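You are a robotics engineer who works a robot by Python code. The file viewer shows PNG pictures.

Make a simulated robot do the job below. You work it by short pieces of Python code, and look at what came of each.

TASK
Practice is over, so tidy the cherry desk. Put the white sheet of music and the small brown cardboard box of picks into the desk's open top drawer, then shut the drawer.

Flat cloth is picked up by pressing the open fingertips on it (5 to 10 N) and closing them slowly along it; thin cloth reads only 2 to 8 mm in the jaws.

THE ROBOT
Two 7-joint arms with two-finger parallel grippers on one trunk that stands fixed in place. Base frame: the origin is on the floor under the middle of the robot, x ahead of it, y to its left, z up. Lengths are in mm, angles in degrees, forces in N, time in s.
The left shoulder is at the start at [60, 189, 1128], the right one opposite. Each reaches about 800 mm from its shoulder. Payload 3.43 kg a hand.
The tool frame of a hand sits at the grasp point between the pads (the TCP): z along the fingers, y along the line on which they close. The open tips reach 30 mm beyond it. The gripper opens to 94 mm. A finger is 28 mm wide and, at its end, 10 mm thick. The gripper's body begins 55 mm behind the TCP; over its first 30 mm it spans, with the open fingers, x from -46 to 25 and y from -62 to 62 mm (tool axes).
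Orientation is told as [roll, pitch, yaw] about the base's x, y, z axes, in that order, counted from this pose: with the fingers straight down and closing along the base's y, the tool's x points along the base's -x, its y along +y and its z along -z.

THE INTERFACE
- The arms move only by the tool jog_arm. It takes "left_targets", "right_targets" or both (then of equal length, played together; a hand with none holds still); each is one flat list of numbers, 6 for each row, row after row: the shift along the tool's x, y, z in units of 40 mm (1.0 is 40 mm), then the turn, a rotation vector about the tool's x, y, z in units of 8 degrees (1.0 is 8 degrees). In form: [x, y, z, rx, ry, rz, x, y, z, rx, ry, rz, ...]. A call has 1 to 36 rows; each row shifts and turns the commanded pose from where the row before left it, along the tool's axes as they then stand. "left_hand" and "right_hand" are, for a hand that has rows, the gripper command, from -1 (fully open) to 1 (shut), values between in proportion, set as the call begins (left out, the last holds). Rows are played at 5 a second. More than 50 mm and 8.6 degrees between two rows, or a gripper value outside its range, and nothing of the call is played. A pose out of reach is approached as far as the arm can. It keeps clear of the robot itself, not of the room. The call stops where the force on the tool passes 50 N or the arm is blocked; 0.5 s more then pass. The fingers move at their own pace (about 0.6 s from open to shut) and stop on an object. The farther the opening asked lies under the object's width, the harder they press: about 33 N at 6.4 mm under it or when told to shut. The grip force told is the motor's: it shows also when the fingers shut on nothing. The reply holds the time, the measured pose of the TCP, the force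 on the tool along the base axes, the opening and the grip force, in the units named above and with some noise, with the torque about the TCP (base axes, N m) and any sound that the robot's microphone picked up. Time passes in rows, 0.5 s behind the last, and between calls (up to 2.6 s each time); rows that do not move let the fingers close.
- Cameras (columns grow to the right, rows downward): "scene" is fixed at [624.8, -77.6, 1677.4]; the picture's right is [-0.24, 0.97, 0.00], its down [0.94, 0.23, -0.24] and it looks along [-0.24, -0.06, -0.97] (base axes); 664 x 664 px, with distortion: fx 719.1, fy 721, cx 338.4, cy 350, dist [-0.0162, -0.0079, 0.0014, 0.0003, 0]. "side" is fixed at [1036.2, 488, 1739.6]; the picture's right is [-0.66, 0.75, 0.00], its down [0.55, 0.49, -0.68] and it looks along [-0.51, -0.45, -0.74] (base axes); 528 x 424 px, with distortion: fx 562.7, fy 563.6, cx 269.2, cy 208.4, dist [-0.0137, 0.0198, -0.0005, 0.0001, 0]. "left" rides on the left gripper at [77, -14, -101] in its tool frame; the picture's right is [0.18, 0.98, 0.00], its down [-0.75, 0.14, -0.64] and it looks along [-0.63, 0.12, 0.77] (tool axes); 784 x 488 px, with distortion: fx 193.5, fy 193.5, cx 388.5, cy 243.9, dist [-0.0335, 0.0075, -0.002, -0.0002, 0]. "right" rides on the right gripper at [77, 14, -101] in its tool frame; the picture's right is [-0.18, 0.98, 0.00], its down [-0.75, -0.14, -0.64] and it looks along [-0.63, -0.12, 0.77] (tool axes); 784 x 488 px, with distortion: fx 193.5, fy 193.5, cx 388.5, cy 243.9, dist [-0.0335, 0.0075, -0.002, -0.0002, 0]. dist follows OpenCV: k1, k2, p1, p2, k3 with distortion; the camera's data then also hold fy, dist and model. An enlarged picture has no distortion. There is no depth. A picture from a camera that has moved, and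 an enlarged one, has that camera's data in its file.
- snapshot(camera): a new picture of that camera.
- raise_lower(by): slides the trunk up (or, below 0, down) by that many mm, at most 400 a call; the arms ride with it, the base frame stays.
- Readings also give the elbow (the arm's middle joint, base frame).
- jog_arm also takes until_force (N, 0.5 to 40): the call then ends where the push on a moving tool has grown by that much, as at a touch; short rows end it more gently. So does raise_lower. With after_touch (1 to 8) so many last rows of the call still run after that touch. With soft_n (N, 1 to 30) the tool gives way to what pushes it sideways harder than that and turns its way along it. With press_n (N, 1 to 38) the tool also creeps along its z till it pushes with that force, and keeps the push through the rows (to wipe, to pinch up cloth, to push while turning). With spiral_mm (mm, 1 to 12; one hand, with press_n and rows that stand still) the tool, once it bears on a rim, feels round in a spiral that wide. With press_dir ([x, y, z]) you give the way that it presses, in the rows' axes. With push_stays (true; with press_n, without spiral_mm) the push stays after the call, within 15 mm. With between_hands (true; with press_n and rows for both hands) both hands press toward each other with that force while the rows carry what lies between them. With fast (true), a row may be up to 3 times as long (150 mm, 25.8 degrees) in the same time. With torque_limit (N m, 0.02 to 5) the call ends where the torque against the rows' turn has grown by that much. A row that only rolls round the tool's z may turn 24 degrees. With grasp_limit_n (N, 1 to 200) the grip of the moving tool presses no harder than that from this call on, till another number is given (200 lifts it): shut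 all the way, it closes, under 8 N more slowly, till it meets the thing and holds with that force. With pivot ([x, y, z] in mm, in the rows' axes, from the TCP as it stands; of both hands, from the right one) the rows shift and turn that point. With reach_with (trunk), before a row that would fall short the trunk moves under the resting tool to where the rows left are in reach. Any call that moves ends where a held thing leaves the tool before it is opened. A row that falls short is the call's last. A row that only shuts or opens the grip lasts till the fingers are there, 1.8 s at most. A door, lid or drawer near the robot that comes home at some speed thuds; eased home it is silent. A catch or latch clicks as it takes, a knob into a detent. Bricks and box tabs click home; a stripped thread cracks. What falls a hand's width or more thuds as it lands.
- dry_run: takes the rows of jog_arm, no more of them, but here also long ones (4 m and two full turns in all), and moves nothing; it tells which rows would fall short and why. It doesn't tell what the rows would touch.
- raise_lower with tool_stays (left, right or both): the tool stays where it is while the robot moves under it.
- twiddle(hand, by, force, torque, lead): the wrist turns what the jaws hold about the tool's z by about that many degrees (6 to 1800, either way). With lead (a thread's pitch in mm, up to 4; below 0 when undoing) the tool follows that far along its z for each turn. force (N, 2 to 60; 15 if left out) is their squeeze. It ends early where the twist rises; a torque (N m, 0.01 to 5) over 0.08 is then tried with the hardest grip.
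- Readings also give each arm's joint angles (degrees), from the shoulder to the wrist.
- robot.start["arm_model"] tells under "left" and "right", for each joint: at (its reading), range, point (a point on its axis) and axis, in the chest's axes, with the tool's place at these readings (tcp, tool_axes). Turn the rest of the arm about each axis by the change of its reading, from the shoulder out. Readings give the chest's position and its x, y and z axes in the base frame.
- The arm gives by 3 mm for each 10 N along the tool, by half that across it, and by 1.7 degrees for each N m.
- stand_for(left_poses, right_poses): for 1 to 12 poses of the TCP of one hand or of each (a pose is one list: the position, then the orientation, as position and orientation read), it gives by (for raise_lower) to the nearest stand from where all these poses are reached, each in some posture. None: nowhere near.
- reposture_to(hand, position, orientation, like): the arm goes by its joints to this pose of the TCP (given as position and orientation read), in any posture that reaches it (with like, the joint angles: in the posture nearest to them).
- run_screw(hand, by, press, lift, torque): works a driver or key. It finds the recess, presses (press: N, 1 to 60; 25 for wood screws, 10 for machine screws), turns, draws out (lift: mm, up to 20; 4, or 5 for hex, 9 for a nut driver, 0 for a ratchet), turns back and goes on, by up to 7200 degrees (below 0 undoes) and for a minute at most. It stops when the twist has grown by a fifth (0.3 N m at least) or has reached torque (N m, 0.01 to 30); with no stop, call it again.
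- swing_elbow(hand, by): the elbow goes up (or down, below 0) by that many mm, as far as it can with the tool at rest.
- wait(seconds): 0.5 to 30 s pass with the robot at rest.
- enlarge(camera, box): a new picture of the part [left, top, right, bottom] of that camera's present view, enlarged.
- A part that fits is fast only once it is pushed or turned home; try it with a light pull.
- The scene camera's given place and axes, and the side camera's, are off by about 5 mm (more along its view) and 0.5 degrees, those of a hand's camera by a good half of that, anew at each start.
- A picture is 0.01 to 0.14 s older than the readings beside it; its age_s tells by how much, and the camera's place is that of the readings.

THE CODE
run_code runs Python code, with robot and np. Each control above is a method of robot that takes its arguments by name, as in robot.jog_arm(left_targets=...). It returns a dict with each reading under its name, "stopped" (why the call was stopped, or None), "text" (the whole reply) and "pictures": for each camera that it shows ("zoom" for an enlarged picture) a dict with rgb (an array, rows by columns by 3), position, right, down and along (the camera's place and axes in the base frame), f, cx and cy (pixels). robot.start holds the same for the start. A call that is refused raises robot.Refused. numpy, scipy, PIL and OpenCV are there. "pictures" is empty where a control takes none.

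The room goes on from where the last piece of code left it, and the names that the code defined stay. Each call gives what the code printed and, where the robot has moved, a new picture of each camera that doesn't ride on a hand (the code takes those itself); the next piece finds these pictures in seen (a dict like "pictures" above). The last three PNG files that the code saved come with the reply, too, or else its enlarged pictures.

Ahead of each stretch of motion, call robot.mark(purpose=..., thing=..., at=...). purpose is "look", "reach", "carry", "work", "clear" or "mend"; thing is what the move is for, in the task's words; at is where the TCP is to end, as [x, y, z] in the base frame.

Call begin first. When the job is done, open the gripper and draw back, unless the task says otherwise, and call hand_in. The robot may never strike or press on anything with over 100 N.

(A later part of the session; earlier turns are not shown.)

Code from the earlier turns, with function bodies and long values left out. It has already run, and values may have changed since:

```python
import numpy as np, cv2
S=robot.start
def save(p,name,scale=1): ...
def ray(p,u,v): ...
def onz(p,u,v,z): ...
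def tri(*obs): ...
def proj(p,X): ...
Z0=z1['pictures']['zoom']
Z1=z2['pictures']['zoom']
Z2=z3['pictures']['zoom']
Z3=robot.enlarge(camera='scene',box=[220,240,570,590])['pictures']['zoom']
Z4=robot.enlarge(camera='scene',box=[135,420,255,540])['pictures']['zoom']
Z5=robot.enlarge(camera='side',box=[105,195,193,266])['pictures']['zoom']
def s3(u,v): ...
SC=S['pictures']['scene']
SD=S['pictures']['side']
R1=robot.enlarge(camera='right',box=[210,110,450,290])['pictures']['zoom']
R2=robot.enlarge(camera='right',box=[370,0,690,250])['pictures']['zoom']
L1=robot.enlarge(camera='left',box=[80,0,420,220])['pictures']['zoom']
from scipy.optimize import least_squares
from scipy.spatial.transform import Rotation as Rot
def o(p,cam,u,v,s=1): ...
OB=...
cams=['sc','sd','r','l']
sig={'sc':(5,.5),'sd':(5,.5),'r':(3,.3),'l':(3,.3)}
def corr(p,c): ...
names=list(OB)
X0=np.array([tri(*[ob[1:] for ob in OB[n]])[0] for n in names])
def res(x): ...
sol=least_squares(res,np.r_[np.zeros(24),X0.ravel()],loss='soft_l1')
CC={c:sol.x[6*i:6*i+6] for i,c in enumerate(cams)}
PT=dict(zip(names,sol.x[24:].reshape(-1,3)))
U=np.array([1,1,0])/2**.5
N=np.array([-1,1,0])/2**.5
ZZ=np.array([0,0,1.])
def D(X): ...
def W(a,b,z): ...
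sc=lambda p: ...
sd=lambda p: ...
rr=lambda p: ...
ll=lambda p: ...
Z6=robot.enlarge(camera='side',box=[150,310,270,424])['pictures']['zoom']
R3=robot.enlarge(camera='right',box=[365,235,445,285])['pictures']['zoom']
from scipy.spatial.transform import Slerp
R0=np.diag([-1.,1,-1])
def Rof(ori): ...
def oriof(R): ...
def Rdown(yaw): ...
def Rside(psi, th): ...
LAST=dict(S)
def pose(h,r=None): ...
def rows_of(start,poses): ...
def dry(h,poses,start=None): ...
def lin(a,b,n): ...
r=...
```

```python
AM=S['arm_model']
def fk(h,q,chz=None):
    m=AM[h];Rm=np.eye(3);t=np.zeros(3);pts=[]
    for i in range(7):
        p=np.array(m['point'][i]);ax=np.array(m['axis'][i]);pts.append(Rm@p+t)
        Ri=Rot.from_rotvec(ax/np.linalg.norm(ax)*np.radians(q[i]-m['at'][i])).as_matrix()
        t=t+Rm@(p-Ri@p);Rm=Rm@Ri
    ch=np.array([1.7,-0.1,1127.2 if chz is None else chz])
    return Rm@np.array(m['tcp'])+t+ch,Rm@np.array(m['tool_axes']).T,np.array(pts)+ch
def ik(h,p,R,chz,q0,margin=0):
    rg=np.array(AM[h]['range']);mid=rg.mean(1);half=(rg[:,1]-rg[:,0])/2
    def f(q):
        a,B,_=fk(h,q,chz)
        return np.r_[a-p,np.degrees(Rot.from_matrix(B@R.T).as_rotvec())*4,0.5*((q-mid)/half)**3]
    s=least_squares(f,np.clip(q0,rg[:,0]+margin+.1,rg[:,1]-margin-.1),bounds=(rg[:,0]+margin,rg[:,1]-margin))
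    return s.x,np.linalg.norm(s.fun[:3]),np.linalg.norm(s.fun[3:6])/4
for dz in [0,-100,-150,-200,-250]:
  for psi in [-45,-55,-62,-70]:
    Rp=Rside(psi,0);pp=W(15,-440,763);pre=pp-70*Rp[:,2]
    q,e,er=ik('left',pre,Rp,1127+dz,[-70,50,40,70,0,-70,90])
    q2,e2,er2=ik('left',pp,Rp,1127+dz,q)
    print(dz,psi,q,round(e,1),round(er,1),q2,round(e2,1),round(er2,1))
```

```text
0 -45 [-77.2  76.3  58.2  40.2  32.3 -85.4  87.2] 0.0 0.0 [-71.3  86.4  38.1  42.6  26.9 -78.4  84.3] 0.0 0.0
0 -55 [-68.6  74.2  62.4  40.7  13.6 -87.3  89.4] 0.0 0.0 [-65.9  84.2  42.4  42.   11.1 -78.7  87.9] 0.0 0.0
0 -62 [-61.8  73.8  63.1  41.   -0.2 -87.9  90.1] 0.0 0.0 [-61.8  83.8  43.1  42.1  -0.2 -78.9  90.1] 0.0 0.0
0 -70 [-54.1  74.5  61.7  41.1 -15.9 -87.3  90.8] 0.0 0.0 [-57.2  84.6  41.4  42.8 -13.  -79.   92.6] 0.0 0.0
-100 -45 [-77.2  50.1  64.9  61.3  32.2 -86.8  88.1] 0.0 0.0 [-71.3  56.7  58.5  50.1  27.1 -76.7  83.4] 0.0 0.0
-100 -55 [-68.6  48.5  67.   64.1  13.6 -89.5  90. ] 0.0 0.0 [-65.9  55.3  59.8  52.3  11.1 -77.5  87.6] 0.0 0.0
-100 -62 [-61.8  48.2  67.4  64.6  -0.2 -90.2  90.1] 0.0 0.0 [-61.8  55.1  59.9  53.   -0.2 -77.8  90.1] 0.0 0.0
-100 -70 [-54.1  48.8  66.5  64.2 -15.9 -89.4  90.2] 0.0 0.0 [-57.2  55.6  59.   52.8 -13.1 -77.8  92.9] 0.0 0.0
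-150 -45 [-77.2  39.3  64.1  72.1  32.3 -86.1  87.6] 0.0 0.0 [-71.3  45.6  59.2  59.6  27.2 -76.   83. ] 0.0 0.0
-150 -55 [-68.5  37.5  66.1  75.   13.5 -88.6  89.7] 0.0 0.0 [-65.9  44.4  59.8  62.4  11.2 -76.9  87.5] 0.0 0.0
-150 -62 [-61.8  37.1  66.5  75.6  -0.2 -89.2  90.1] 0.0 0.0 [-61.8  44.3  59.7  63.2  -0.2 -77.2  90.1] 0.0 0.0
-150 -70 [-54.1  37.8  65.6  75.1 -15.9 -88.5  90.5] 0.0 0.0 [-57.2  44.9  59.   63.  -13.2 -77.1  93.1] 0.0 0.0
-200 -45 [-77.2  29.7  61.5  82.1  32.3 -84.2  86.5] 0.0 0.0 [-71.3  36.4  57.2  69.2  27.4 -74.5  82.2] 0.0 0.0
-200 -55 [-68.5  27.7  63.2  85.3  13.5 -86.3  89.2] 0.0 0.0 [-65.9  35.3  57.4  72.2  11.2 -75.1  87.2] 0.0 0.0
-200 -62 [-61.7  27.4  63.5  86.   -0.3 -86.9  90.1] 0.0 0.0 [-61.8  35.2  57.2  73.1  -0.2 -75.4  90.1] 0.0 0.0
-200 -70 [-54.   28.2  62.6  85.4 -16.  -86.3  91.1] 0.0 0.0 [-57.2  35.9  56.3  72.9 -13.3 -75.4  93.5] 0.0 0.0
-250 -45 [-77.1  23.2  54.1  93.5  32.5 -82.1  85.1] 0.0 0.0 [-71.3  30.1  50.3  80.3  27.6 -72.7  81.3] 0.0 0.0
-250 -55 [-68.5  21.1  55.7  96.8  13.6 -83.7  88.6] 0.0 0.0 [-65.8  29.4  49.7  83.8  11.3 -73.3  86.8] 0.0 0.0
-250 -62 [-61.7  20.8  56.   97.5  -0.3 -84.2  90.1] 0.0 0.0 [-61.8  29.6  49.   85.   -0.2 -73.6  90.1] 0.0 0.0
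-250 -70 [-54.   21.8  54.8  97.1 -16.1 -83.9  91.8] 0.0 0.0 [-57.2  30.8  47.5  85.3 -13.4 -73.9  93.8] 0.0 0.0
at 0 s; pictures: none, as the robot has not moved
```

```python
print('chest',[onz(sc(SC),560,138,z) for z in (900,950,1000)],[onz(sc(SC),333,40,z) for z in (900,950,1000)])
def dryq(h,poses,start=None):
    r=robot.dry_run(**{h+'_targets':rows_of(start or pose(h),poses)});return r['text']
for dz in [0,-100,-150,-200]:
  for psi in [-55,-62]:
    Rp=Rside(psi,0);pp=W(15,-440,763-dz);pre=pp-60*Rp[:,2]
    mid=(np.array([470,-150,880-dz*0.8]),Rside(psi+10,40))
    path=lin(pose('left'),mid,8)+lin(mid,(pre+ZZ*10,Rp),7)+[(pre,Rp),(pp,Rp)]
    print(dz,psi,dryq('left',path))
```

```text
chest [array([120.1,  73. , 900. ]), array([152.7,  63.3, 950. ]), array([ 185.3,   53.5, 1000. ])] [array([  55.9, -226. ,  900. ]), array([  92.6, -216.5,  950. ]), array([ 129.3, -207. , 1000. ])]
0 -55 left hand would fall short: row 10, 11, 12, 13, 14, 15, 16, 17 (row 10: joint 3, 5 at its end (1 is at the shoulder); short by 35.0 mm and 6.0 degrees; the last pose is in reach with the trunk moved by -100.0 mm; with reach_with the robot looks for a place from which the rows are in reach)
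0 -62 left hand would fall short: row 12, 13, 14, 15, 16, 17 (row 12: joint 3, 5 at its end (1 is at the shoulder); short by 24.0 mm and 4.0 degrees; the last pose is in reach with the trunk moved by -50.0 mm; with reach_with the robot looks for a place from which the rows are in reach)
-100 -55 left hand would fall short: row 10, 11, 12, 13, 14, 15, 16, 17 (row 10: joint 3, 5 at its end (1 is at the shoulder); short by 23.0 mm and 4.0 degrees; another posture of the arm reaches the last pose; with reach_with the robot looks for a place from which the rows are in reach)
-100 -62 left hand would fall short: row 12, 13, 14, 15, 16, 17 (row 12: joint 3, 5 at its end (1 is at the shoulder); short by 13.0 mm and 2.0 degrees; another posture of the arm reaches the last pose; with reach_with the robot looks for a place from which the rows are in reach)
-150 -55 left hand would fall short: row 10, 11, 12, 13, 14, 15, 16, 17 (row 10: joint 3, 5 at its end (1 is at the shoulder); short by 12.0 mm and 2.0 degrees; another posture of the arm reaches the last pose; with reach_with the robot looks for a place from which the rows are in reach)
-150 -62 left hand would fall short: row 12, 13, 14, 15, 16, 17 (row 12: joint 3, 5 at its end (1 is at the shoulder); short by 10.0 mm and 2.0 degrees; another posture of the arm reaches the last pose; with reach_with the robot looks for a place from which the rows are in reach)
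-200 -55 left hand would fall short: row 11, 12, 13, 14, 15, 16, 17 (row 11: joint 2, 3, 5 at its end (1 is at the shoulder); short by 33.0 mm and 6.0 degrees; another posture of the arm reaches the last pose; with reach_with the robot looks for a place from which the rows are in reach)
-200 -62 left hand would fall short: row 13, 14, 15, 16, 17 (row 13: joint 3, 5 at its end (1 is at the shoulder); short by 31.0 mm and 6.0 degrees; another posture of the arm reaches the last pose; with reach_with the robot looks for a place from which the rows are in reach)
at 0 s; pictures: scene, side
```

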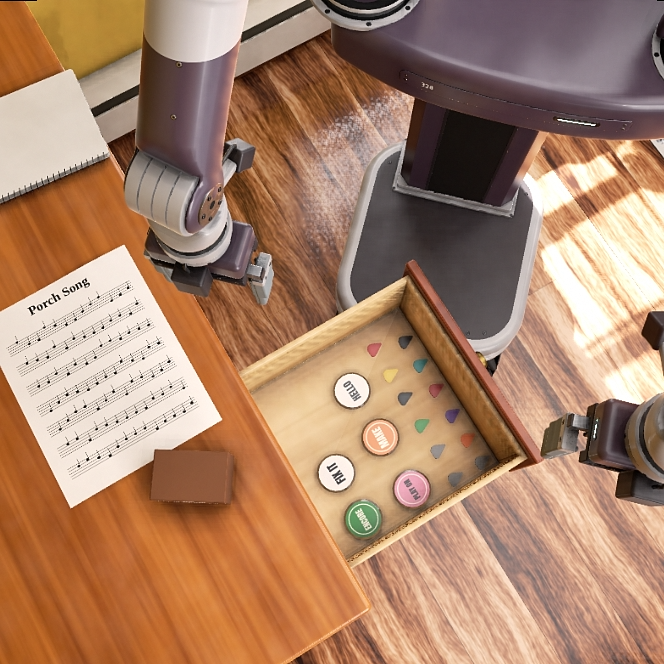

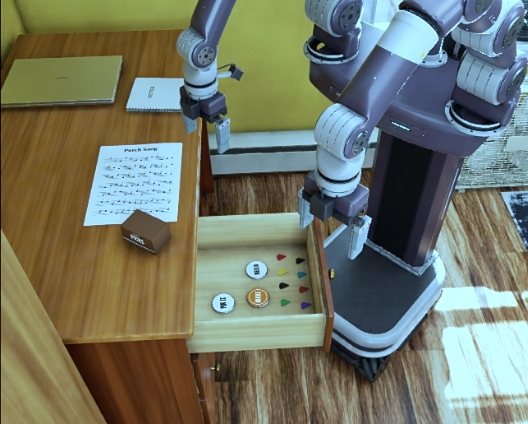

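```python
def jpath(h,qs,ns,chz=None):
    out=[]
    for a,b,n in zip(qs[:-1],qs[1:],ns):
        a=np.array(a,float);b=np.array(b,float)
        for t in np.arange(1,n+1)/n: out.append(fk(h,a+(b-a)*t,chz)[:2])
    return out
qL=np.array(S['left_joint angles'])
for dz in [0,-100,-150]:
  for psi in [-55,-62]:
    Rp=Rside(psi,0);pp=W(15,-440,763-dz);pre=pp-60*Rp[:,2]
    q,e,er=ik('left',pre,Rp,1127.2,[-70,50,40,70,0,-70,90])
    qm=(qL+q)/2;qm[4]=0
    path=jpath('left',[qL,qm,q],[10,10])+[(pp,Rp)]
    print(dz,psi,dryq('left',path))
print([D(p[0]) for p in path])
```

```text
0 -55 left hand would fall short: row 18, 19, 20, 21 (row 18: the arm would meet the robot's body; short by 7.0 mm and 2.0 degrees; the last pose is in reach with the trunk moved by -100.0 mm; with reach_with the robot looks for a place from which the rows are in reach)
0 -62 left hand would fall short: row 20, 21 (row 20: the arm would meet the robot's body; short by 32.0 mm and 7.0 degrees; the last pose is in reach with the trunk moved by -50.0 mm; with reach_with the robot looks for a place from which the rows are in reach)
-100 -55 left hand would fall short: row 19, 20, 21 (row 19: the arm would meet the robot's body; short by 6.0 mm and 2.0 degrees; another posture of the arm reaches the last pose; with reach_with the robot looks for a place from which the rows are in reach)
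-100 -62 every row is in reach
-150 -55 left hand would fall short: row 19, 20, 21 (row 19: the arm would meet the robot's body; short by 8.0 mm and 2.0 degrees; another posture of the arm reaches the last pose; with reach_with the robot looks for a place from which the rows are in reach)
-150 -62 left hand would fall short: row 20 (row 20: the arm would meet the robot's body; short by 12.0 mm and 3.0 degrees; another posture of the arm reaches the last pose; with reach_with the robot looks for a place from which the rows are in reach)
[array([ 454.1, -275.5, 1008.2]), array([ 444.3, -301.5,  992.1]), array([ 432. , -326.6,  977.3]), array([ 417.3, -350.3,  963.8]), array([ 400.4, -372.5,  951.5]), array([ 381.3, -392.8,  940.5]), array([ 360.2, -410.9,  930.9]), array([ 337.4, -426.6,  922.5]), array([ 313. , -439.8,  915.4]), array([ 287.5, -450.1,  909.5]), array([ 260.9, -457.5,  904.9]), array([ 233.6, -461.9,  901.5]), array([ 206.1, -463. ,  899.3]), array([ 178.5, -460.9,  898.3]), array([ 151.3, -455.6,  898.3]), array([ 124.7, -447.1,  899.4]), array([  99.3, -435.4,  901.4]), array([  75.2, -420.6,  904.4]), array([  52.9, -403. ,  908.3]), array([  32.5, -382.6,  913. ]), array([  15., -440.,  913.])]
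at 0 s; pictures: scene, side
```

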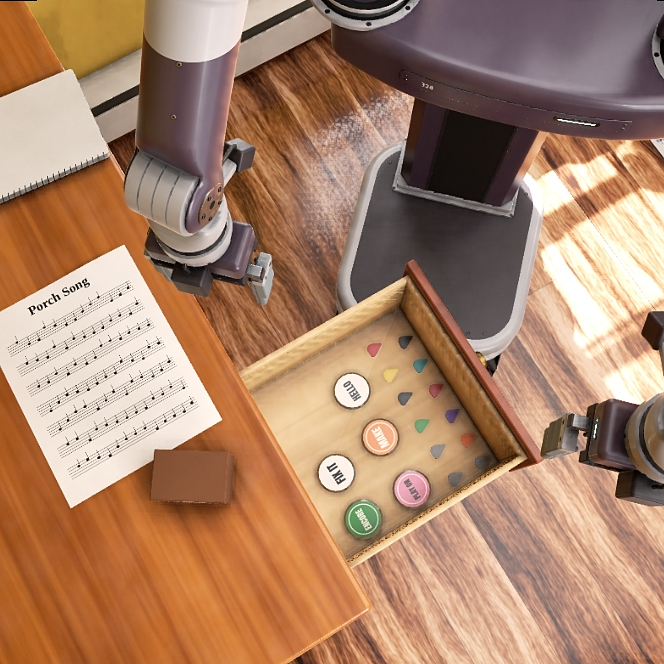

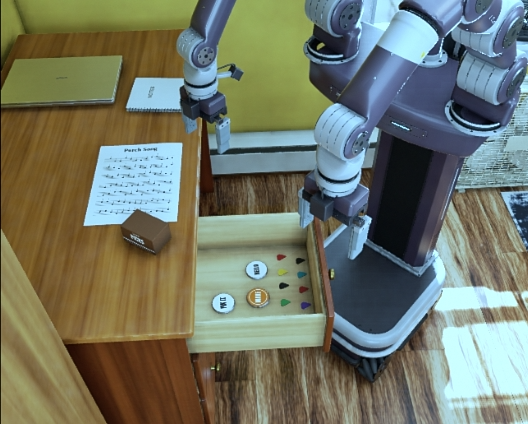

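```python
qR=np.array(S['right_joint angles'])
bc=(PT['b1']+PT['b2']+PT['b3']+PT['b4'])/4;print('box',bc,D(bc))
def P6(p,R): return [float(x) for x in list(p)+list(oriof(R))]
for dz in [-100,0,50,100,150]:
    out=[]
    for p,R in [(W(41,-662,793),Rdown(0)),(np.array([bc[0],bc[1],797]),Rdown(102.3)),(np.array([bc[0],bc[1],860]),Rdown(102.3)),(W(293,-410,635),Rdown(135))]:
        q,e,er=ik('right',p,R,1127.2+dz,[10,40,10,70,0,40,-60]);out.append((q.round(),round(e,1),round(er,1)))
    print(dz,*out,sep='\n   ')
print(robot.stand_for(right_poses=[P6([bc[0],bc[1],797],Rdown(102.3)),P6([bc[0],bc[1],850],Rdown(102.3)),P6(W(293,-410,635),Rdown(135))])['text'])
# sweep of the sheet
def sm(t): t=np.clip(t,0,1);return t*t*(3-2*t)
c0=np.array([60.7,-662.]);ROT=75
e=np.array([np.cos(np.radians(ROT)),np.sin(np.radians(ROT))]);c1=np.array([22,-450.])-139.5*e
def sheet_at(t):
    return np.array([c0[0]+(c1[0]-c0[0])*(1-(1-min(t/0.6,1))**2),c0[1]+(c1[1]-c0[1])*t]),ROT*sm((t-0.05)/0.95)
def R2(d): d=np.radians(d);return np.array([[np.cos(d),-np.sin(d)],[np.sin(d),np.cos(d)]])
def dist_rect(c,ang,pt):
    l=np.abs(R2(-ang)@(pt-c))-[139.5,108];return np.linalg.norm(np.maximum(l,0))+min(l.max(),0)
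boxpts=[D(PT['b1'])[:2]+(D(PT[k])[:2]-D(PT['b1'])[:2])*s for k in ['b2','b4'] for s in np.linspace(0,1,10)]
nb=[np.array([-207,-514.])+np.array([-15,-215])*s for s in np.linspace(0,1,30)]
for t in np.linspace(0,1,16):
    c,an=sheet_at(t);print(round(t,2),c,round(an,1),round(min(dist_rect(c,an,p) for p in boxpts)),round(min(dist_rect(c,an,p) for p in nb)))
```

```text
box [ 611.8 -261.5  811.7] [ 247.7 -617.5  811.7]
-100
   (array([ 30.,  57.,   4.,  75.,  -0.,  45., -30.]), np.float64(0.0), np.float64(0.0))
   (array([   8.,   73.,  -12.,   63.,    0.,   55., -110.]), np.float64(2.6), np.float64(1.1))
   (array([   8.,   63.,  -12.,   70.,    0.,   55., -110.]), np.float64(8.4), np.float64(3.7))
   (array([ -14.,   70.,   11.,   76.,    0.,   23., -121.]), np.float64(0.0), np.float64(0.0))
0
   (array([ 30.,  70.,   6.,  67.,  -0.,  38., -30.]), np.float64(0.0), np.float64(0.0))
   (array([   8.,   83.,   -1.,   45.,    0.,   53., -110.]), np.float64(0.0), np.float64(0.0))
   (array([   8.,   78.,  -12.,   58.,    0.,   55., -110.]), np.float64(0.2), np.float64(0.1))
   (array([ -14.,   89.,   10.,   58.,    0.,   23., -121.]), np.float64(0.0), np.float64(0.0))
50
   (array([ 30.,  78.,   6.,  61.,  -0.,  36., -30.]), np.float64(0.0), np.float64(0.0))
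   (array([   8.,   94.,   -4.,   36.,    0.,   54., -110.]), np.float64(0.0), np.float64(0.0))
   (array([   8.,   81.,   -1.,   47.,    0.,   53., -110.]), np.float64(0.0), np.float64(0.0))
   (array([ -14.,  101.,    7.,   45.,    0.,   27., -121.]), np.float64(0.0), np.float64(0.0))
100
   (array([ 30.,  87.,   5.,  52.,  -0.,  36., -30.]), np.float64(0.0), np.float64(0.0))
   (array([   8.,  109.,  -12.,   28.,    0.,   55., -110.]), np.float64(4.6), np.float64(1.2))
   (array([   8.,   91.,   -3.,   39.,    0.,   54., -110.]), np.float64(0.0), np.float64(0.0))
   (array([ -14.,  130.,  -11.,   20.,    0.,   41., -121.]), np.float64(0.1), np.float64(0.0))
150
   (array([ 30., 100.,   1.,  39.,  -0.,  39., -30.]), np.float64(0.0), np.float64(0.0))
   (array([   8.,  117.,  -12.,   20.,    0.,   53., -110.]), np.float64(17.1), np.float64(3.3))
   (array([   8.,  106.,  -12.,   31.,    0.,   55., -110.]), np.float64(2.6), np.float64(0.7))
   (array([ -14.,  135.,  -12.,   20.,    0.,   34., -121.]), np.float64(24.8), np.float64(3.7))
by: None
0.0 [  60.7 -662. ] 0.0 -1 131
0.07 [  45.  -656.8] 0.1 15 115
0.13 [  31.1 -651.7] 1.6 29 98
0.2 [  19.1 -646.5] 5.0 40 80
0.27 [   9.  -641.4] 9.9 48 63
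0.33 [   0.7 -636.2] 16.0 51 48
0.4 [  -5.8 -631.1] 23.0 46 36
0.47 [ -10.4 -625.9] 30.6 36 28
0.53 [ -13.2 -620.8] 38.5 41 25
0.6 [ -14.1 -615.6] 46.3 59 27
0.67 [ -14.1 -610.5] 53.8 78 33
0.73 [ -14.1 -605.3] 60.6 94 41
0.8 [ -14.1 -600.2] 66.4 103 50
0.87 [ -14.1 -595. ] 71.0 108 58
0.93 [ -14.1 -589.9] 73.9 110 63
1.0 [ -14.1 -584.7] 75.0 112 65
at 0 s; pictures: scene, side
```

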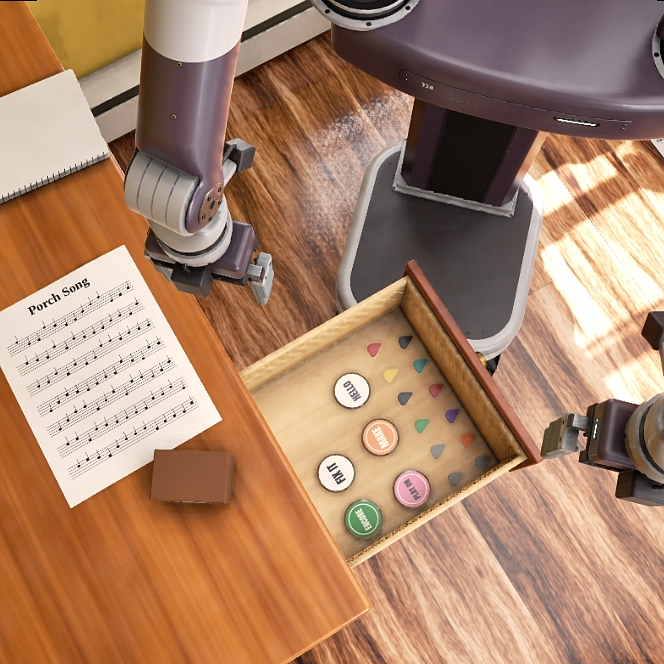

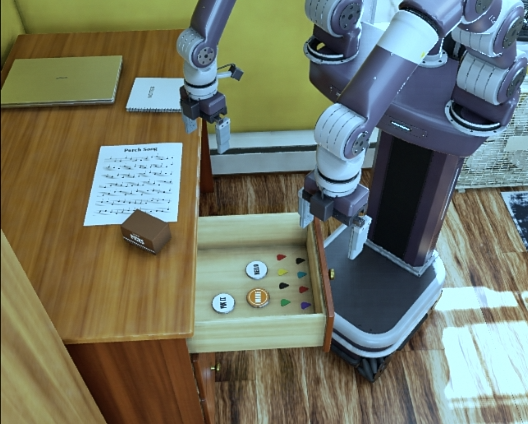

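```python
OFF=np.array([-20.,0])
def hand_at(t,z):
    c,an=sheet_at(t);q=c+R2(an)@OFF;return W(q[0],q[1],z),Rdown(an)
pth=lin(pose('right'),hand_at(0,810),6)+[hand_at(0,793)]+[hand_at(t,793) for t in np.linspace(0,1,21)[1:]]
print(dryq('right',pth))
def Rbox(tilt,yaw=102.3):
    R=Rdown(yaw);ax=R[:,0]
    Q=Rot.from_rotvec(ax*np.radians(tilt)).as_matrix()@R
    return Q
for tilt in [0,3,5,8]:
    Q=Rbox(tilt);print(tilt,Q[:,2]*10)
    g=np.array([bc[0],bc[1],803])
    p2=[hand_at(1,793),hand_at(1,860),(g-Q[:,2]*60,Q),(g,Q),(g+ZZ*40,Q),(W(293,-400,840),Rbox(tilt,135)),(W(293,-400,640),Rbox(tilt,135))]
    print(dryq('right',[hand_at(0,810)]+p2))
```

```text
every row is in reach
0 [  0.   0. -10.]
every row is in reach
3 [  0.5   0.1 -10. ]
every row is in reach
5 [  0.9   0.2 -10. ]
every row is in reach
8 [ 1.4  0.3 -9.9]
every row is in reach
at 0 s; pictures: scene, side
```

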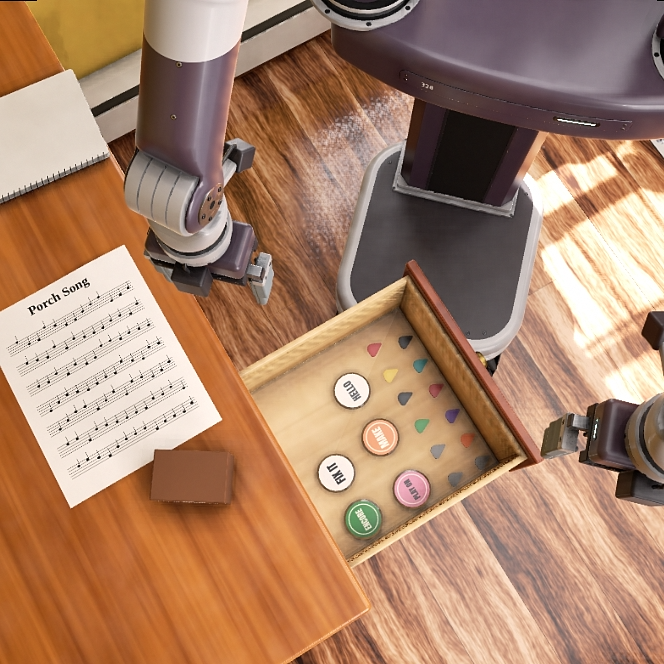

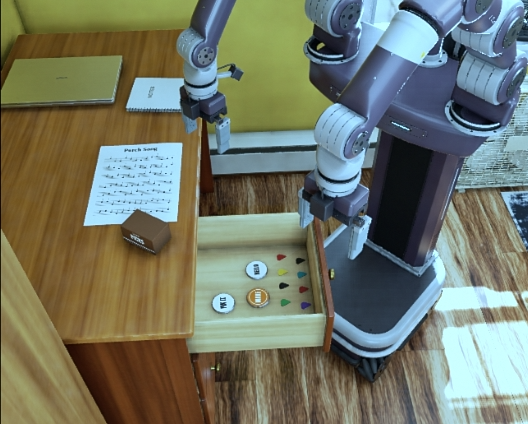

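```python
def show(r):
    global LAST
    LAST={**LAST,**r}
    print('t',r.get('time_s'),'stopped:',r['stopped'])
    for h in ['left','right']:
        if h+'_position' in r:
            print(' ',h,'D',D(r[h+'_position']),'ori',r[h+'_orientation'],'F',r[h+'_ft_force'],'T',r[h+'_ft_torque'],'w',r[h+'_width'],r[h+'_finger_force'],'q',r[h+'_joint angles'])
    ex={k:v for k,v in r.items() if not k.startswith(('left_','right_')) and k not in('text','pictures','time_s','stopped','chest axes','trunk travel left (down, up)')}
    print(' ',ex)
def curve(ways,n,ease=True):
    # smooth path through waypoints (p,R), n rows, eased at both ends
    from scipy.interpolate import PchipInterpolator
    P=np.array([w[0] for w in ways],float);Rs=Rot.from_matrix([w[1] for w in ways])
    d=[max(np.linalg.norm(P[i+1]-P[i])/50,np.degrees((Rs[i].inv()*Rs[i+1]).magnitude())/8.6,1e-3) for i in range(len(P)-1)]
    s=np.r_[0,np.cumsum(d)];f=PchipInterpolator(s,P);sl=Slerp(s,Rs)
    v=np.ones(n)
    if ease and n>3: v[0]=v[-1]=0.45;v[1]=v[-2]=0.85
    t=np.clip(np.cumsum(v)/v.sum()*s[-1],0,s[-1])
    return [(f(x),sl(x).as_matrix()) for x in t]
def go(left=None,right=None,**kw):
    a={}
    if left: a['left_targets']=rows_of(kw.pop('ls',None) or pose('left'),left)
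    if right: a['right_targets']=rows_of(kw.pop('rs',None) or pose('right'),right)
    r=robot.jog_arm(**a,**kw);show(r);return r
tgt=hand_at(0,793)
robot.mark(purpose='reach',thing='white sheet of music',at=[float(x) for x in tgt[0]])
p0,Rr=pose('right');e1=hand_at(0,806)
r=go(right=curve([(p0,Rr),(p0*0.25+e1[0]*0.75+ZZ*15,e1[1]),e1],8))
r=go(right=lin(e1,hand_at(0,785),7),until_force=3)
print(r['text'])
```

```text
t 2.9 stopped: None
  left D [ 463.1 -251.1 1024.3] ori [0.2, 0.0, -0.1] F [0.8, -0.6, 0.5] T [0.0, -0.01, -0.01] w 94.3 0.0 q [-4.9, 32.0, 5.3, 90.3, 0.0, 52.4, 4.9]
  right D [  42.3 -662.   806.8] ori [0.0, 0.1, -0.1] F [0.1, 0.1, -0.1] T [-0.01, -0.01, 0.02] w 93.7 0.0 q [29.7, 57.9, 27.0, 53.5, 0.0, 41.6, -29.7]
  {"right joints allow a turn about the tool's z of": [200.0, -140.0], 'chest position': [2.2, -0.6, 1127.2]}
t 4.7 stopped: stopped in row 7 (right hand): the force on the tool changed by as much as was asked; the commanded pose now lies on the row's line, as far along as the tool got
  left D [ 463.1 -251.1 1024.3] ori [0.2, 0.0, -0.1] F [-0.5, 0.1, -0.1] T [0.0, -0.02, -0.02] w 94.3 0.1 q [-4.9, 32.0, 5.3, 90.3, 0.0, 52.4, 4.9]
  right D [  38.3 -660.8  791.3] ori [-0.1, 0.1, -0.1] F [-0.1, 1.6, 1.6] T [-0.05, 0.02, -0.01] w 93.7 0.1 q [30.0, 60.2, 26.9, 52.2, 0.0, 40.7, -30.0]
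  {"right joints allow a turn about the tool's z of": [200.0, -140.0], 'chest position': [2.1, -0.6, 1127.1], 'stopped in row 7 (right hand)': "the force on the tool changed by as much as was asked; the commanded pose now lies on the row's line, as far along as the tool got"}
time_s: 4.7
left_position: [505.0, 149.9, 1024.3]
left_orientation: [0.2, 0.0, -0.1]
left_ft_force: [-0.5, 0.1, -0.1]
left_ft_torque: [0.0, -0.02, -0.02]
left_width: 94.3
left_finger_force: 0.1
left_joint angles: [-4.9, 32.0, 5.3, 90.3, 0.0, 52.4, 4.9]
left_elbow: [267.7, 169.9, 1367.2]
right_position: [494.3, -440.2, 791.3]
right_orientation: [-0.1, 0.1, -0.1]
right_ft_force: [-0.1, 1.6, 1.6]
right_ft_torque: [-0.05, 0.02, -0.01]
right_width: 93.7
right_finger_force: 0.1
right_joint angles: [30.0, 60.2, 26.9, 52.2, 0.0, 40.7, -30.0]
right_elbow: [318.6, -338.9, 1183.1]
right joints allow a turn about the tool's z of: [200.0, -140.0]
trunk travel left (down, up): [-700.0, 290.0]
chest position: [2.1, -0.6, 1127.1]
chest axes: [[1.0, 0.0, -0.0021], [0.0, 1.0, 0.0008], [0.0021, -0.0008, 1.0]]
stopped in row 7 (right hand): the force on the tool changed by as much as was asked; the commanded pose now lies on the row's line, as far along as the tool got
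at 5 s; pictures: scene, side
```

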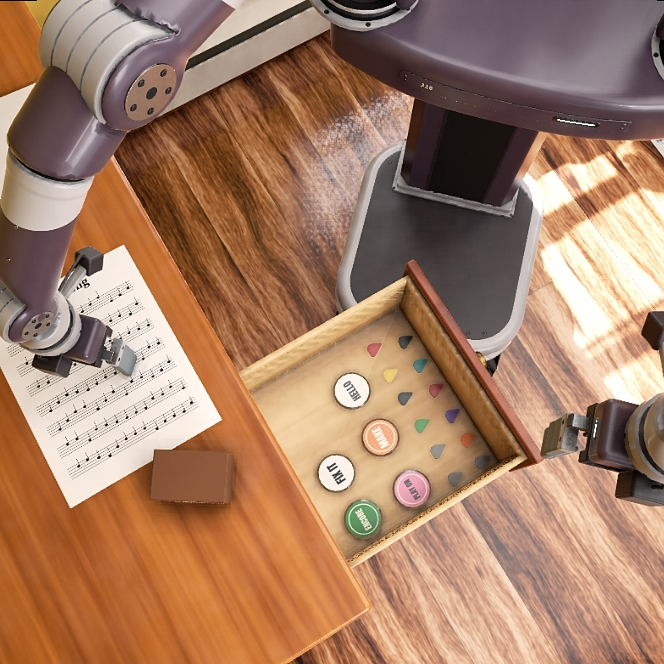

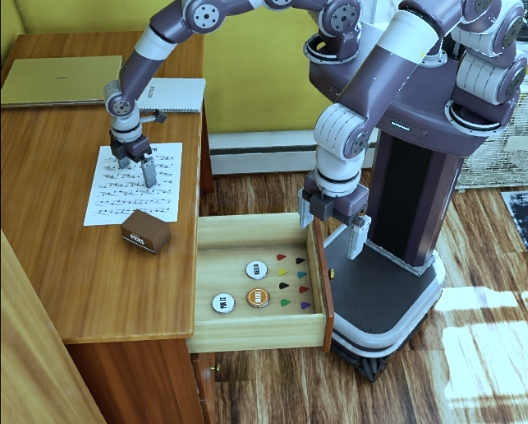

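```python
ts=np.linspace(0,1,21)[1:]; ts=0.5*ts+0.5*sm(ts)
robot.mark(purpose='work',thing='white sheet of music',at=[float(x) for x in hand_at(1,791)[0]])
r=go(right=[hand_at(0,791)]*3+[hand_at(t,791) for t in ts],rs=hand_at(0,791),press_n=7)
p=robot.snapshot(camera='right')['pictures']['right'];save(p,'right.png',1.5)
```

```text
t 9.7 stopped: None
  left D [ 463.2 -250.7 1024.3] ori [0.2, 0.0, -0.1] F [-0.1, -0.9, 0.4] T [-0.02, 0.02, -0.01] w 94.3 0.1 q [-4.9, 32.1, 5.3, 90.2, 0.0, 52.5, 4.9]
  right D [ -21.9 -605.8  791.6] ori [-0.2, -0.2, 75.1] F [1.9, 0.0, 7.4] T [0.01, 0.35, 0.03] w 93.7 0.1 q [36.0, 46.1, 37.8, 68.3, 0.4, 27.6, -111.4]
  {"right joints allow a turn about the tool's z of": [280.0, -60.0], 'chest position': [1.5, -0.3, 1127.2]}
at 10 s; pictures: scene, side, right.png
```

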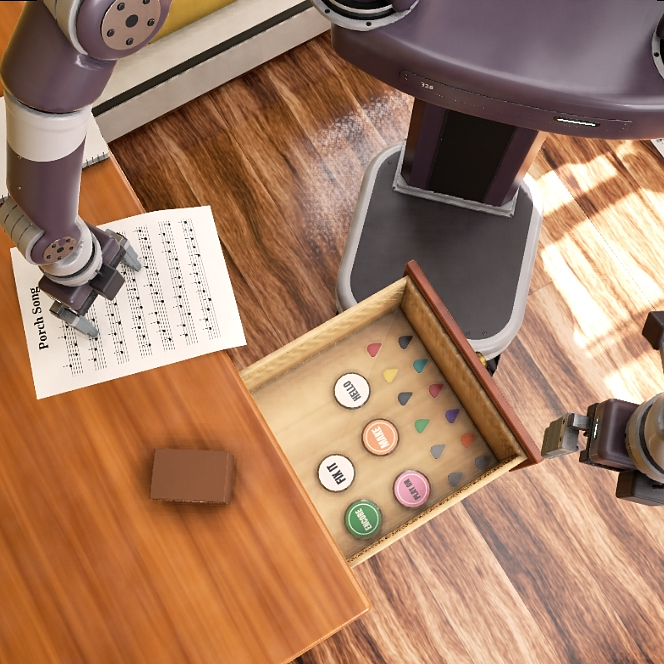

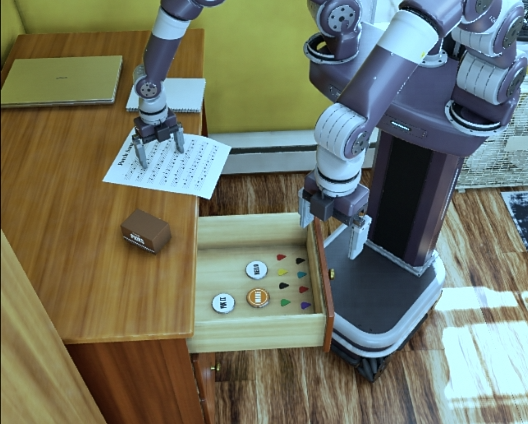

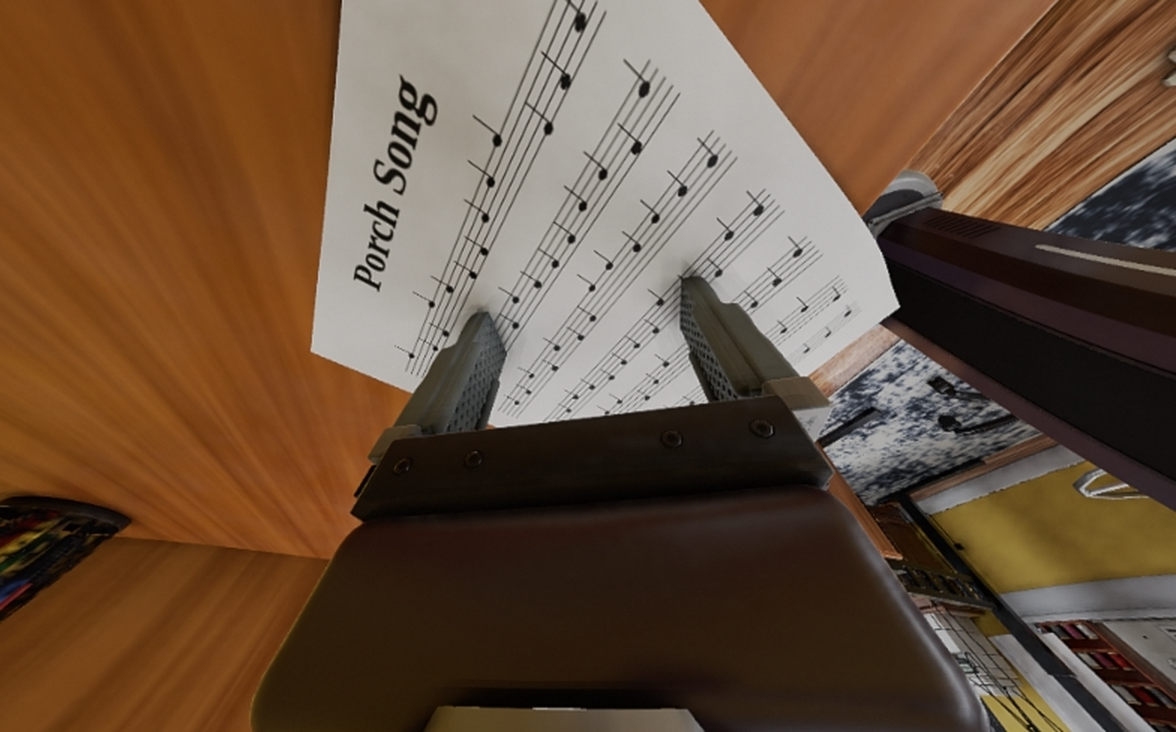

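```python
HR=p
A1=robot.enlarge(camera='scene',box=[110,190,280,360])['pictures']['zoom'];save(A1,'a1.png',1.5)
A2=robot.enlarge(camera='side',box=[150,120,260,208])['pictures']['zoom'];save(A2,'a2.png',2)
A3=robot.enlarge(camera='left',box=[0,0,160,100])['pictures']['zoom']
A3=robot.snapshot(camera='left')['pictures']['left'];save(A3,'a3.png',1.5)
```

```text
at 10 s; pictures: a1.png, a2.png, a3.png
```

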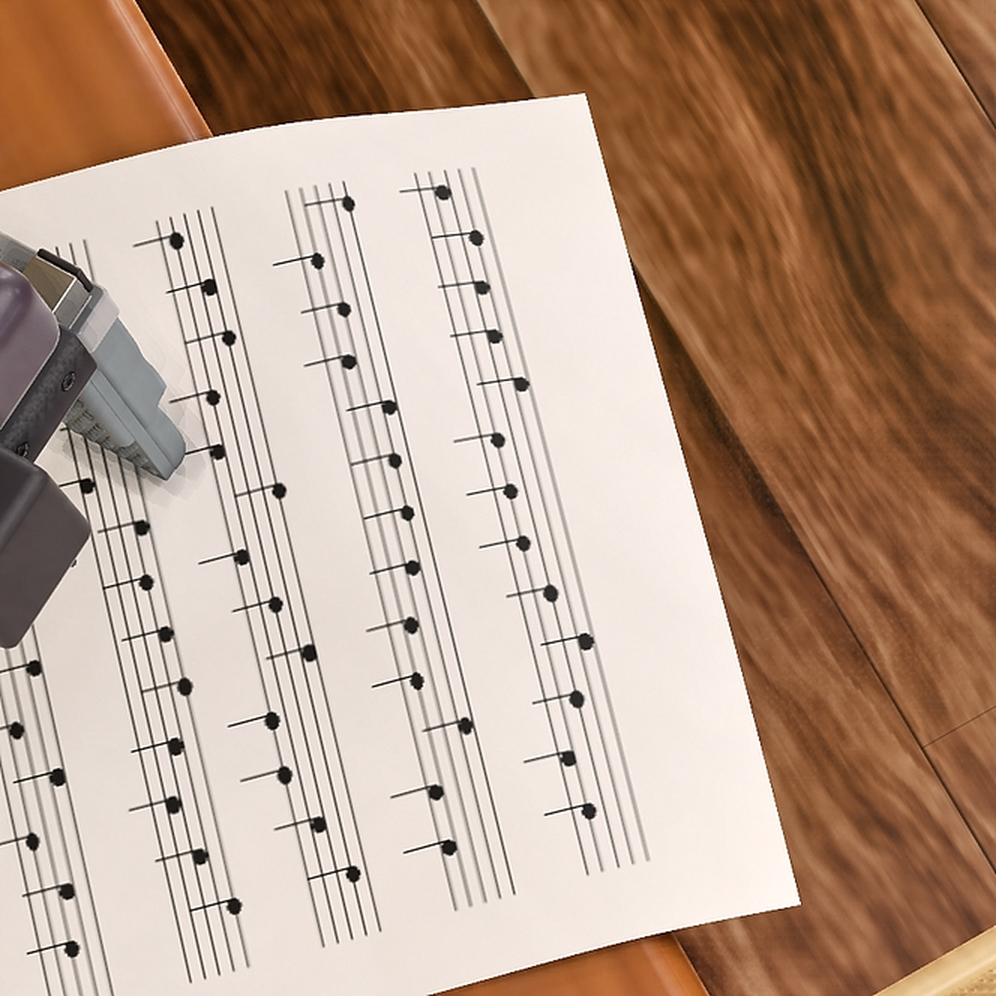

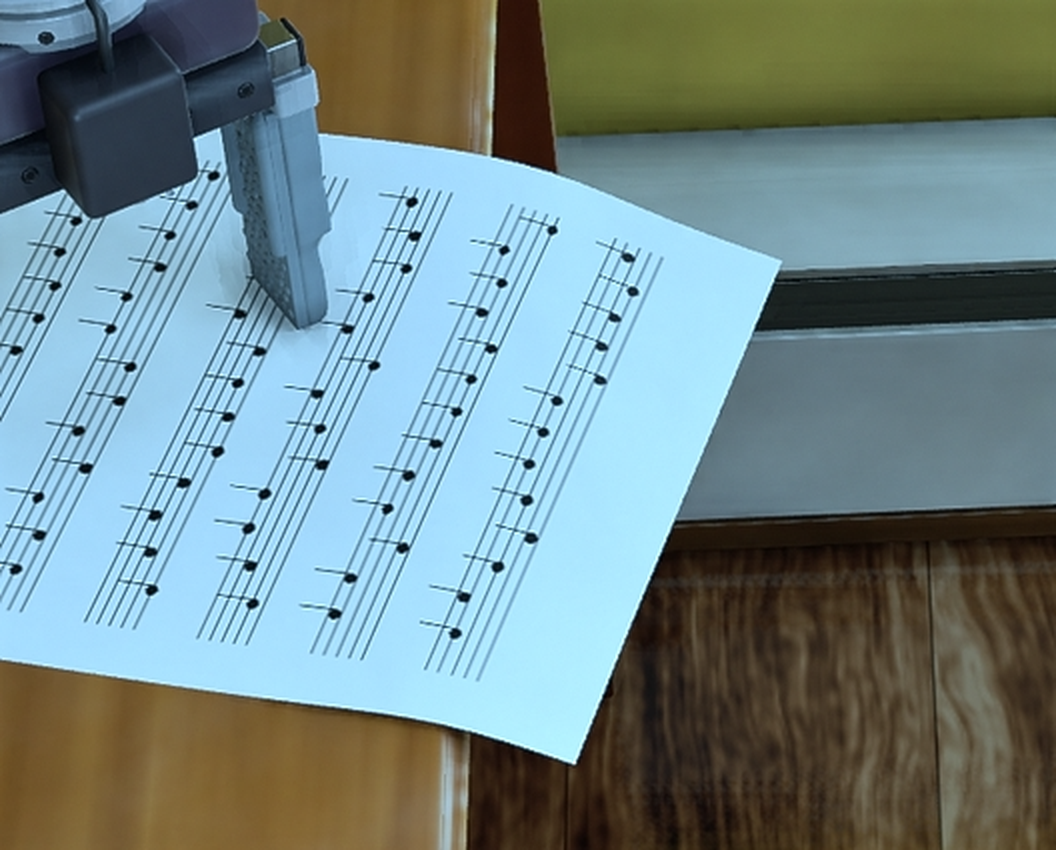

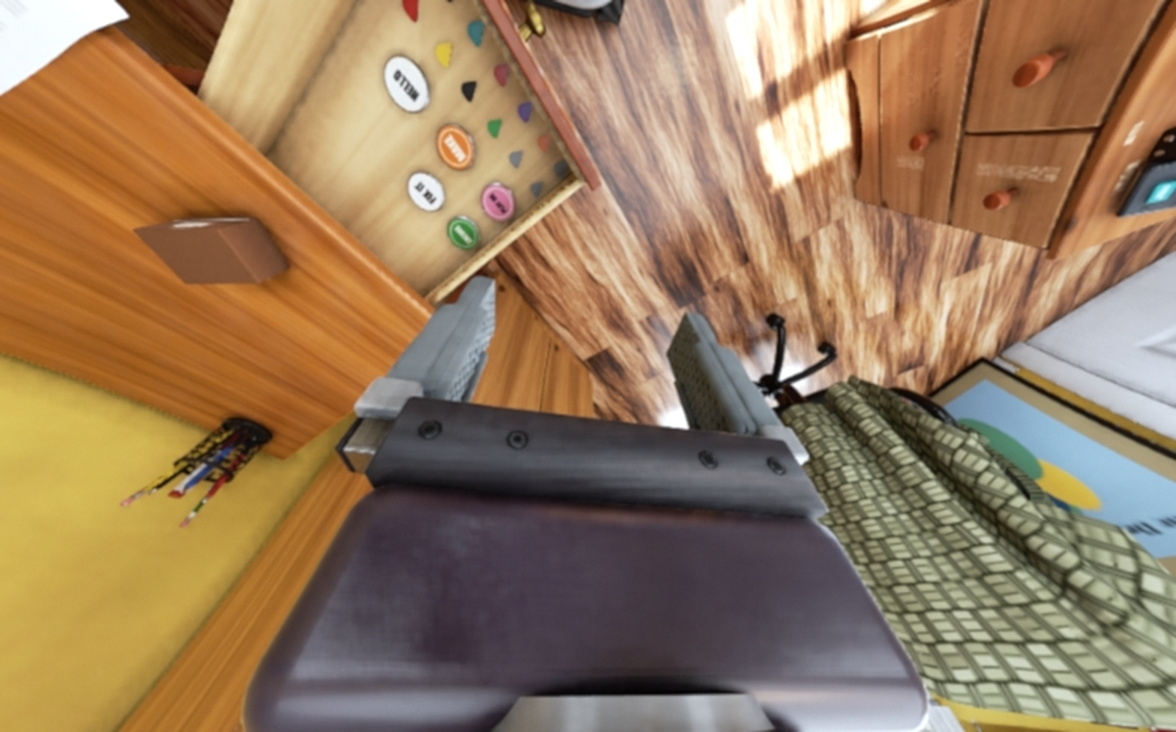

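```python
def t2(a,b): 
    X,e=tri((sc(A1),a[0]/1.5,a[1]/1.5),(sd(A2),b[0]/2,b[1]/2));return D(X),e
for n,a,b in [('BR',(585,94),(781,261)),('BL',(801,905),(576,765)),('n7a',(442,192),(627,257)),('n7mid',(510,491),(542,432)),('n7z',(588,811),(455,633)),('n6a',(348,203),(552,230)),('n6mid',(406,513),(456,411)),('n6z',(448,847),(334,613)),('n5a',(176,241),(411,202)),('n5mid',(241,557),(316,394)),('n5z',(234,906),(252,603))]:
    print(n,t2(a,b))
print('TL',D(onz(sc(SC),37,399,763)),'TR',D(onz(sc(SC),10,249,763)))
```

```text
BR (array([ -80.6, -426. ,  741.2]), [0.2, 0.2])
BL (array([ 127.2, -479.8,  756.5]), [0.0, 0.0])
n7a (array([ -68.9, -468.1,  755. ]), [0.2, 0.2])
n7mid (array([   7.9, -489.8,  761.2]), [0.2, 0.2])
n7z (array([  85.5, -510.6,  763.9]), [0.0, 0.0])
n6a (array([ -74.9, -488.5,  760.7]), [0.1, 0.1])
n6mid (array([   1.7, -512.7,  764.3]), [0.0, 0.0])
n6z (array([  77. , -541.7,  764.6]), [0.1, 0.1])
n5a (array([ -85.4, -527.5,  764. ]), [0.1, 0.1])
n5mid (array([  -8.8, -550.3,  763. ]), [0.2, 0.2])
n5z (array([  58.4, -578.1,  750.7]), [12.6, 12.6])
TL [  53.2 -747.4  763. ] TR [-153.4 -691.5  763. ]
at 10 s; pictures: none, as the robot has not moved
```

```python
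PSI=-59.5
def pinch_path(th,dz=0,back=45):
    Rp=Rside(PSI,th);d=np.array([np.cos(np.radians(PSI)),np.sin(np.radians(PSI)),0])
    pp=W(23,-453,759+30*np.sin(np.radians(th))-dz)+3*d
    pre=pp-back*d+ZZ*0
    Rm=Rside(PSI+3,th+8);m2=W(95,-410,815-dz)
    q2,e,er=ik('left',m2,Rm,1127.2,[-60,50,40,70,0,-70,90])
    qm=(qL+q2)/2;qm[4]=0
    path=jpath('left',[qL,qm,q2],[8,8])+lin((m2,Rm),(pre,Rp),3)+[(pp,Rp)]
    return path
for dz in [0,-50,-100]:
    for th in [5,10,15,20]:
        print(dz,th,dryq('left',pinch_path(th,dz)))
```

```text
0 5 left hand would fall short: row 19 (row 19: the arm would meet the robot's body; short by 18.0 mm and 2.0 degrees; the last pose is in reach with the trunk moved by -50.0 mm; with reach_with the robot looks for a place from which the rows are in reach)
0 10 every row is in reach
0 15 every row is in reach
0 20 every row is in reach
-50 5 every row is in reach
-50 10 every row is in reach
-50 15 every row is in reach
-50 20 every row is in reach
-100 5 every row is in reach
-100 10 every row is in reach
-100 15 every row is in reach
-100 20 every row is in reach
at 10 s; pictures: scene, side
```

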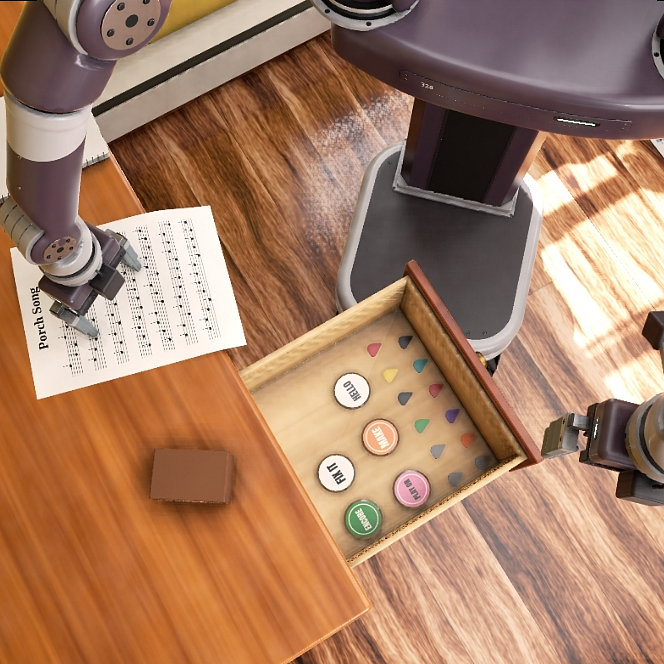

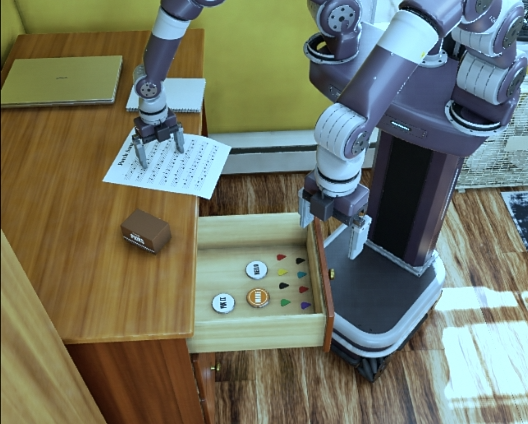

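```python
path=pinch_path(11)
def lowpts(p,R):
    pts=[[x,y,z] for x in(-46,25) for y in(-62,62) for z in(-55,-85,-120)]+[[x,y,30] for x in(-14,14) for y in(-57,57)]+[[100,-14,-101]]
    return np.array([D(p+R@np.array(q,float)) for q in pts])
for i,(p,R) in enumerate(path):
    c=D(p+R@np.array([77,-14,-101.]));L=lowpts(p,R)
    bmax=-506+(-506-c[1])*(735-594)/(c[2]-735)
    z=R[:,2]
    print(i,D(p),'pitch',round(np.degrees(np.arcsin(-z[2]))),'az',round(np.degrees(np.arctan2(z[1],z[0]))),'cam',c,'sees to b',round(bmax),'lowest',L[L[:,2].argmin()],'wrist',D(p-205*z))
```

```text
0 [ 454.3 -277.7 1002.1] pitch 85 az -8 cam [ 383.5 -229.6 1097. ] sees to b -614 lowest [ 484.1 -228.3  970.3] wrist [ 444.5 -264.7 1206.5]
1 [ 444.1 -305.6  979.9] pitch 81 az -11 cam [ 368.  -254.1 1068.7] sees to b -612 lowest [ 473.1 -257.3  945.8] wrist [ 426.2 -279.1 1182.4]
2 [ 430.9 -332.1  958.9] pitch 77 az -14 cam [ 350.4 -277.2 1041.6] sees to b -611 lowest [ 459.  -285.3  921.9] wrist [ 406.3 -291.3 1158.3]
3 [ 414.8 -356.6  939. ] pitch 72 az -17 cam [ 330.9 -298.5 1015.9] sees to b -610 lowest [ 441.8 -311.8  898.9] wrist [ 385.2 -301.2 1134.2]
4 [ 396.  -378.9  920.5] pitch 68 az -20 cam [ 309.6 -317.6  991.9] sees to b -609 lowest [ 421.8 -336.7  876.9] wrist [ 363.1 -308.5 1110.2]
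5 [ 374.9 -398.7  903.3] pitch 63 az -23 cam [ 286.7 -334.3  969.7] sees to b -609 lowest [ 399.1 -359.6  856.1] wrist [ 340.2 -313.3 1086.5]
6 [ 351.6 -415.6  887.6] pitch 59 az -26 cam [ 262.4 -348.1  949.4] sees to b -610 lowest [ 374.  -380.1  836.7] wrist [ 316.9 -315.4 1063. ]
7 [ 326.5 -429.4  873.3] pitch 54 az -29 cam [ 237.1 -358.9  931.2] sees to b -612 lowest [ 346.7 -398.1  818.9] wrist [ 293.4 -314.9 1040. ]
8 [ 299.6 -440.   860.5] pitch 50 az -32 cam [ 211.  -365.8  914.9] sees to b -616 lowest [ 317.5 -413.4  802.9] wrist [ 270.  -311.6 1017.5]
9 [ 271.1 -447.2  849.2] pitch 46 az -35 cam [ 184.2 -369.   900.9] sees to b -622 lowest [ 286.3 -425.5  788.8] wrist [ 247.  -305.7  995.6]
10 [ 241.6 -450.6  839.5] pitch 41 az -39 cam [ 157.2 -368.4  889. ] sees to b -632 lowest [ 253.3 -434.2  776.8] wrist [ 224.8 -297.1  974.4]
11 [ 211.4 -450.3  831.4] pitch 37 az -42 cam [ 130.5 -363.8  879.4] sees to b -645 lowest [ 219.  -439.2  766.9] wrist [ 203.6 -286.1  954. ]
12 [ 181.2 -446.   824.9] pitch 32 az -46 cam [ 104.6 -355.1  871.9] sees to b -661 lowest [ 183.9 -440.1  759.3] wrist [ 183.6 -272.7  934.4]
13 [ 151.3 -437.8  820. ] pitch 28 az -49 cam [  80.1 -342.4  866.4] sees to b -682 lowest [ 148.5 -436.7  754.1] wrist [ 165.1 -257.1  915.8]
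14 [ 122.4 -425.8  816.7] pitch 23 az -53 cam [  57.6 -325.8  862.9] sees to b -705 lowest [ 113.4 -429.   751.5] wrist [ 148.4 -239.5  898.2]
15 [  95. -410.  815.] pitch 19 az -56 cam [  37.7 -305.5  861.1] sees to b -730 lowest [  79.3 -416.8  751.3] wrist [ 133.6 -220.1  881.7]
16 [  74.5 -410.8  798.2] pitch 16 az -58 cam [  19.5 -303.3  840.1] sees to b -778 lowest [  85.4 -426.3  735.1] wrist [ 117.1 -218.7  855.9]
17 [  54.  -411.6  781.5] pitch 14 az -59 cam [   1.3 -301.4  819. ] sees to b -849 lowest [  63.9 -430.1  719. ] wrist [ 100.6 -217.9  829.9]
18 [  33.5 -412.3  764.7] pitch 11 az -60 cam [ -16.9 -299.7  797.7] sees to b -970 lowest [  42.4 -433.8  703. ] wrist [  83.9 -217.5  803.8]
19 [  22.2 -455.9  764.7] pitch 11 az -60 cam [ -28.1 -343.2  797.7] sees to b -872 lowest [  31.2 -477.4  703. ] wrist [  72.6 -261.1  803.8]
at 10 s; pictures: none, as the robot has not moved
```

```python
pp,Rp=path[-1]
robot.mark(purpose='reach',thing='white sheet of music',at=[float(x) for x in pp])
seg=curve([pose('left')]+path[:16],17)
print(dryq('left',seg))
r=go(left=seg,left_hand=-0.5)
CL=seg[-1]
HL=robot.snapshot(camera='left')['pictures']['left'];save(HL,'left.png',1.5)
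```

```text
every row is in reach
t 14.4 stopped: None
  left D [  94.6 -408.4  818.7] ori [-71.0, 0.1, 33.6] F [0.5, 0.6, -0.3] T [0.01, -0.01, 0.02] w 70.9 0.1 q [-52.8, 58.3, 39.0, 85.1, -3.5, -73.5, 90.0]
  right D [ -21.8 -605.4  791.5] ori [0.0, 0.0, 75.3] F [0.8, -0.3, 8.0] T [-0.01, 0.11, 0.03] w 93.8 0.0 q [35.8, 46.2, 37.7, 68.3, 0.0, 27.7, -110.9]
  {"left joints allow a turn about the tool's z of": [260.0, -80.0], 'chest position': [1.7, -1.9, 1128.1]}
at 14 s; pictures: scene, side, left.png
```

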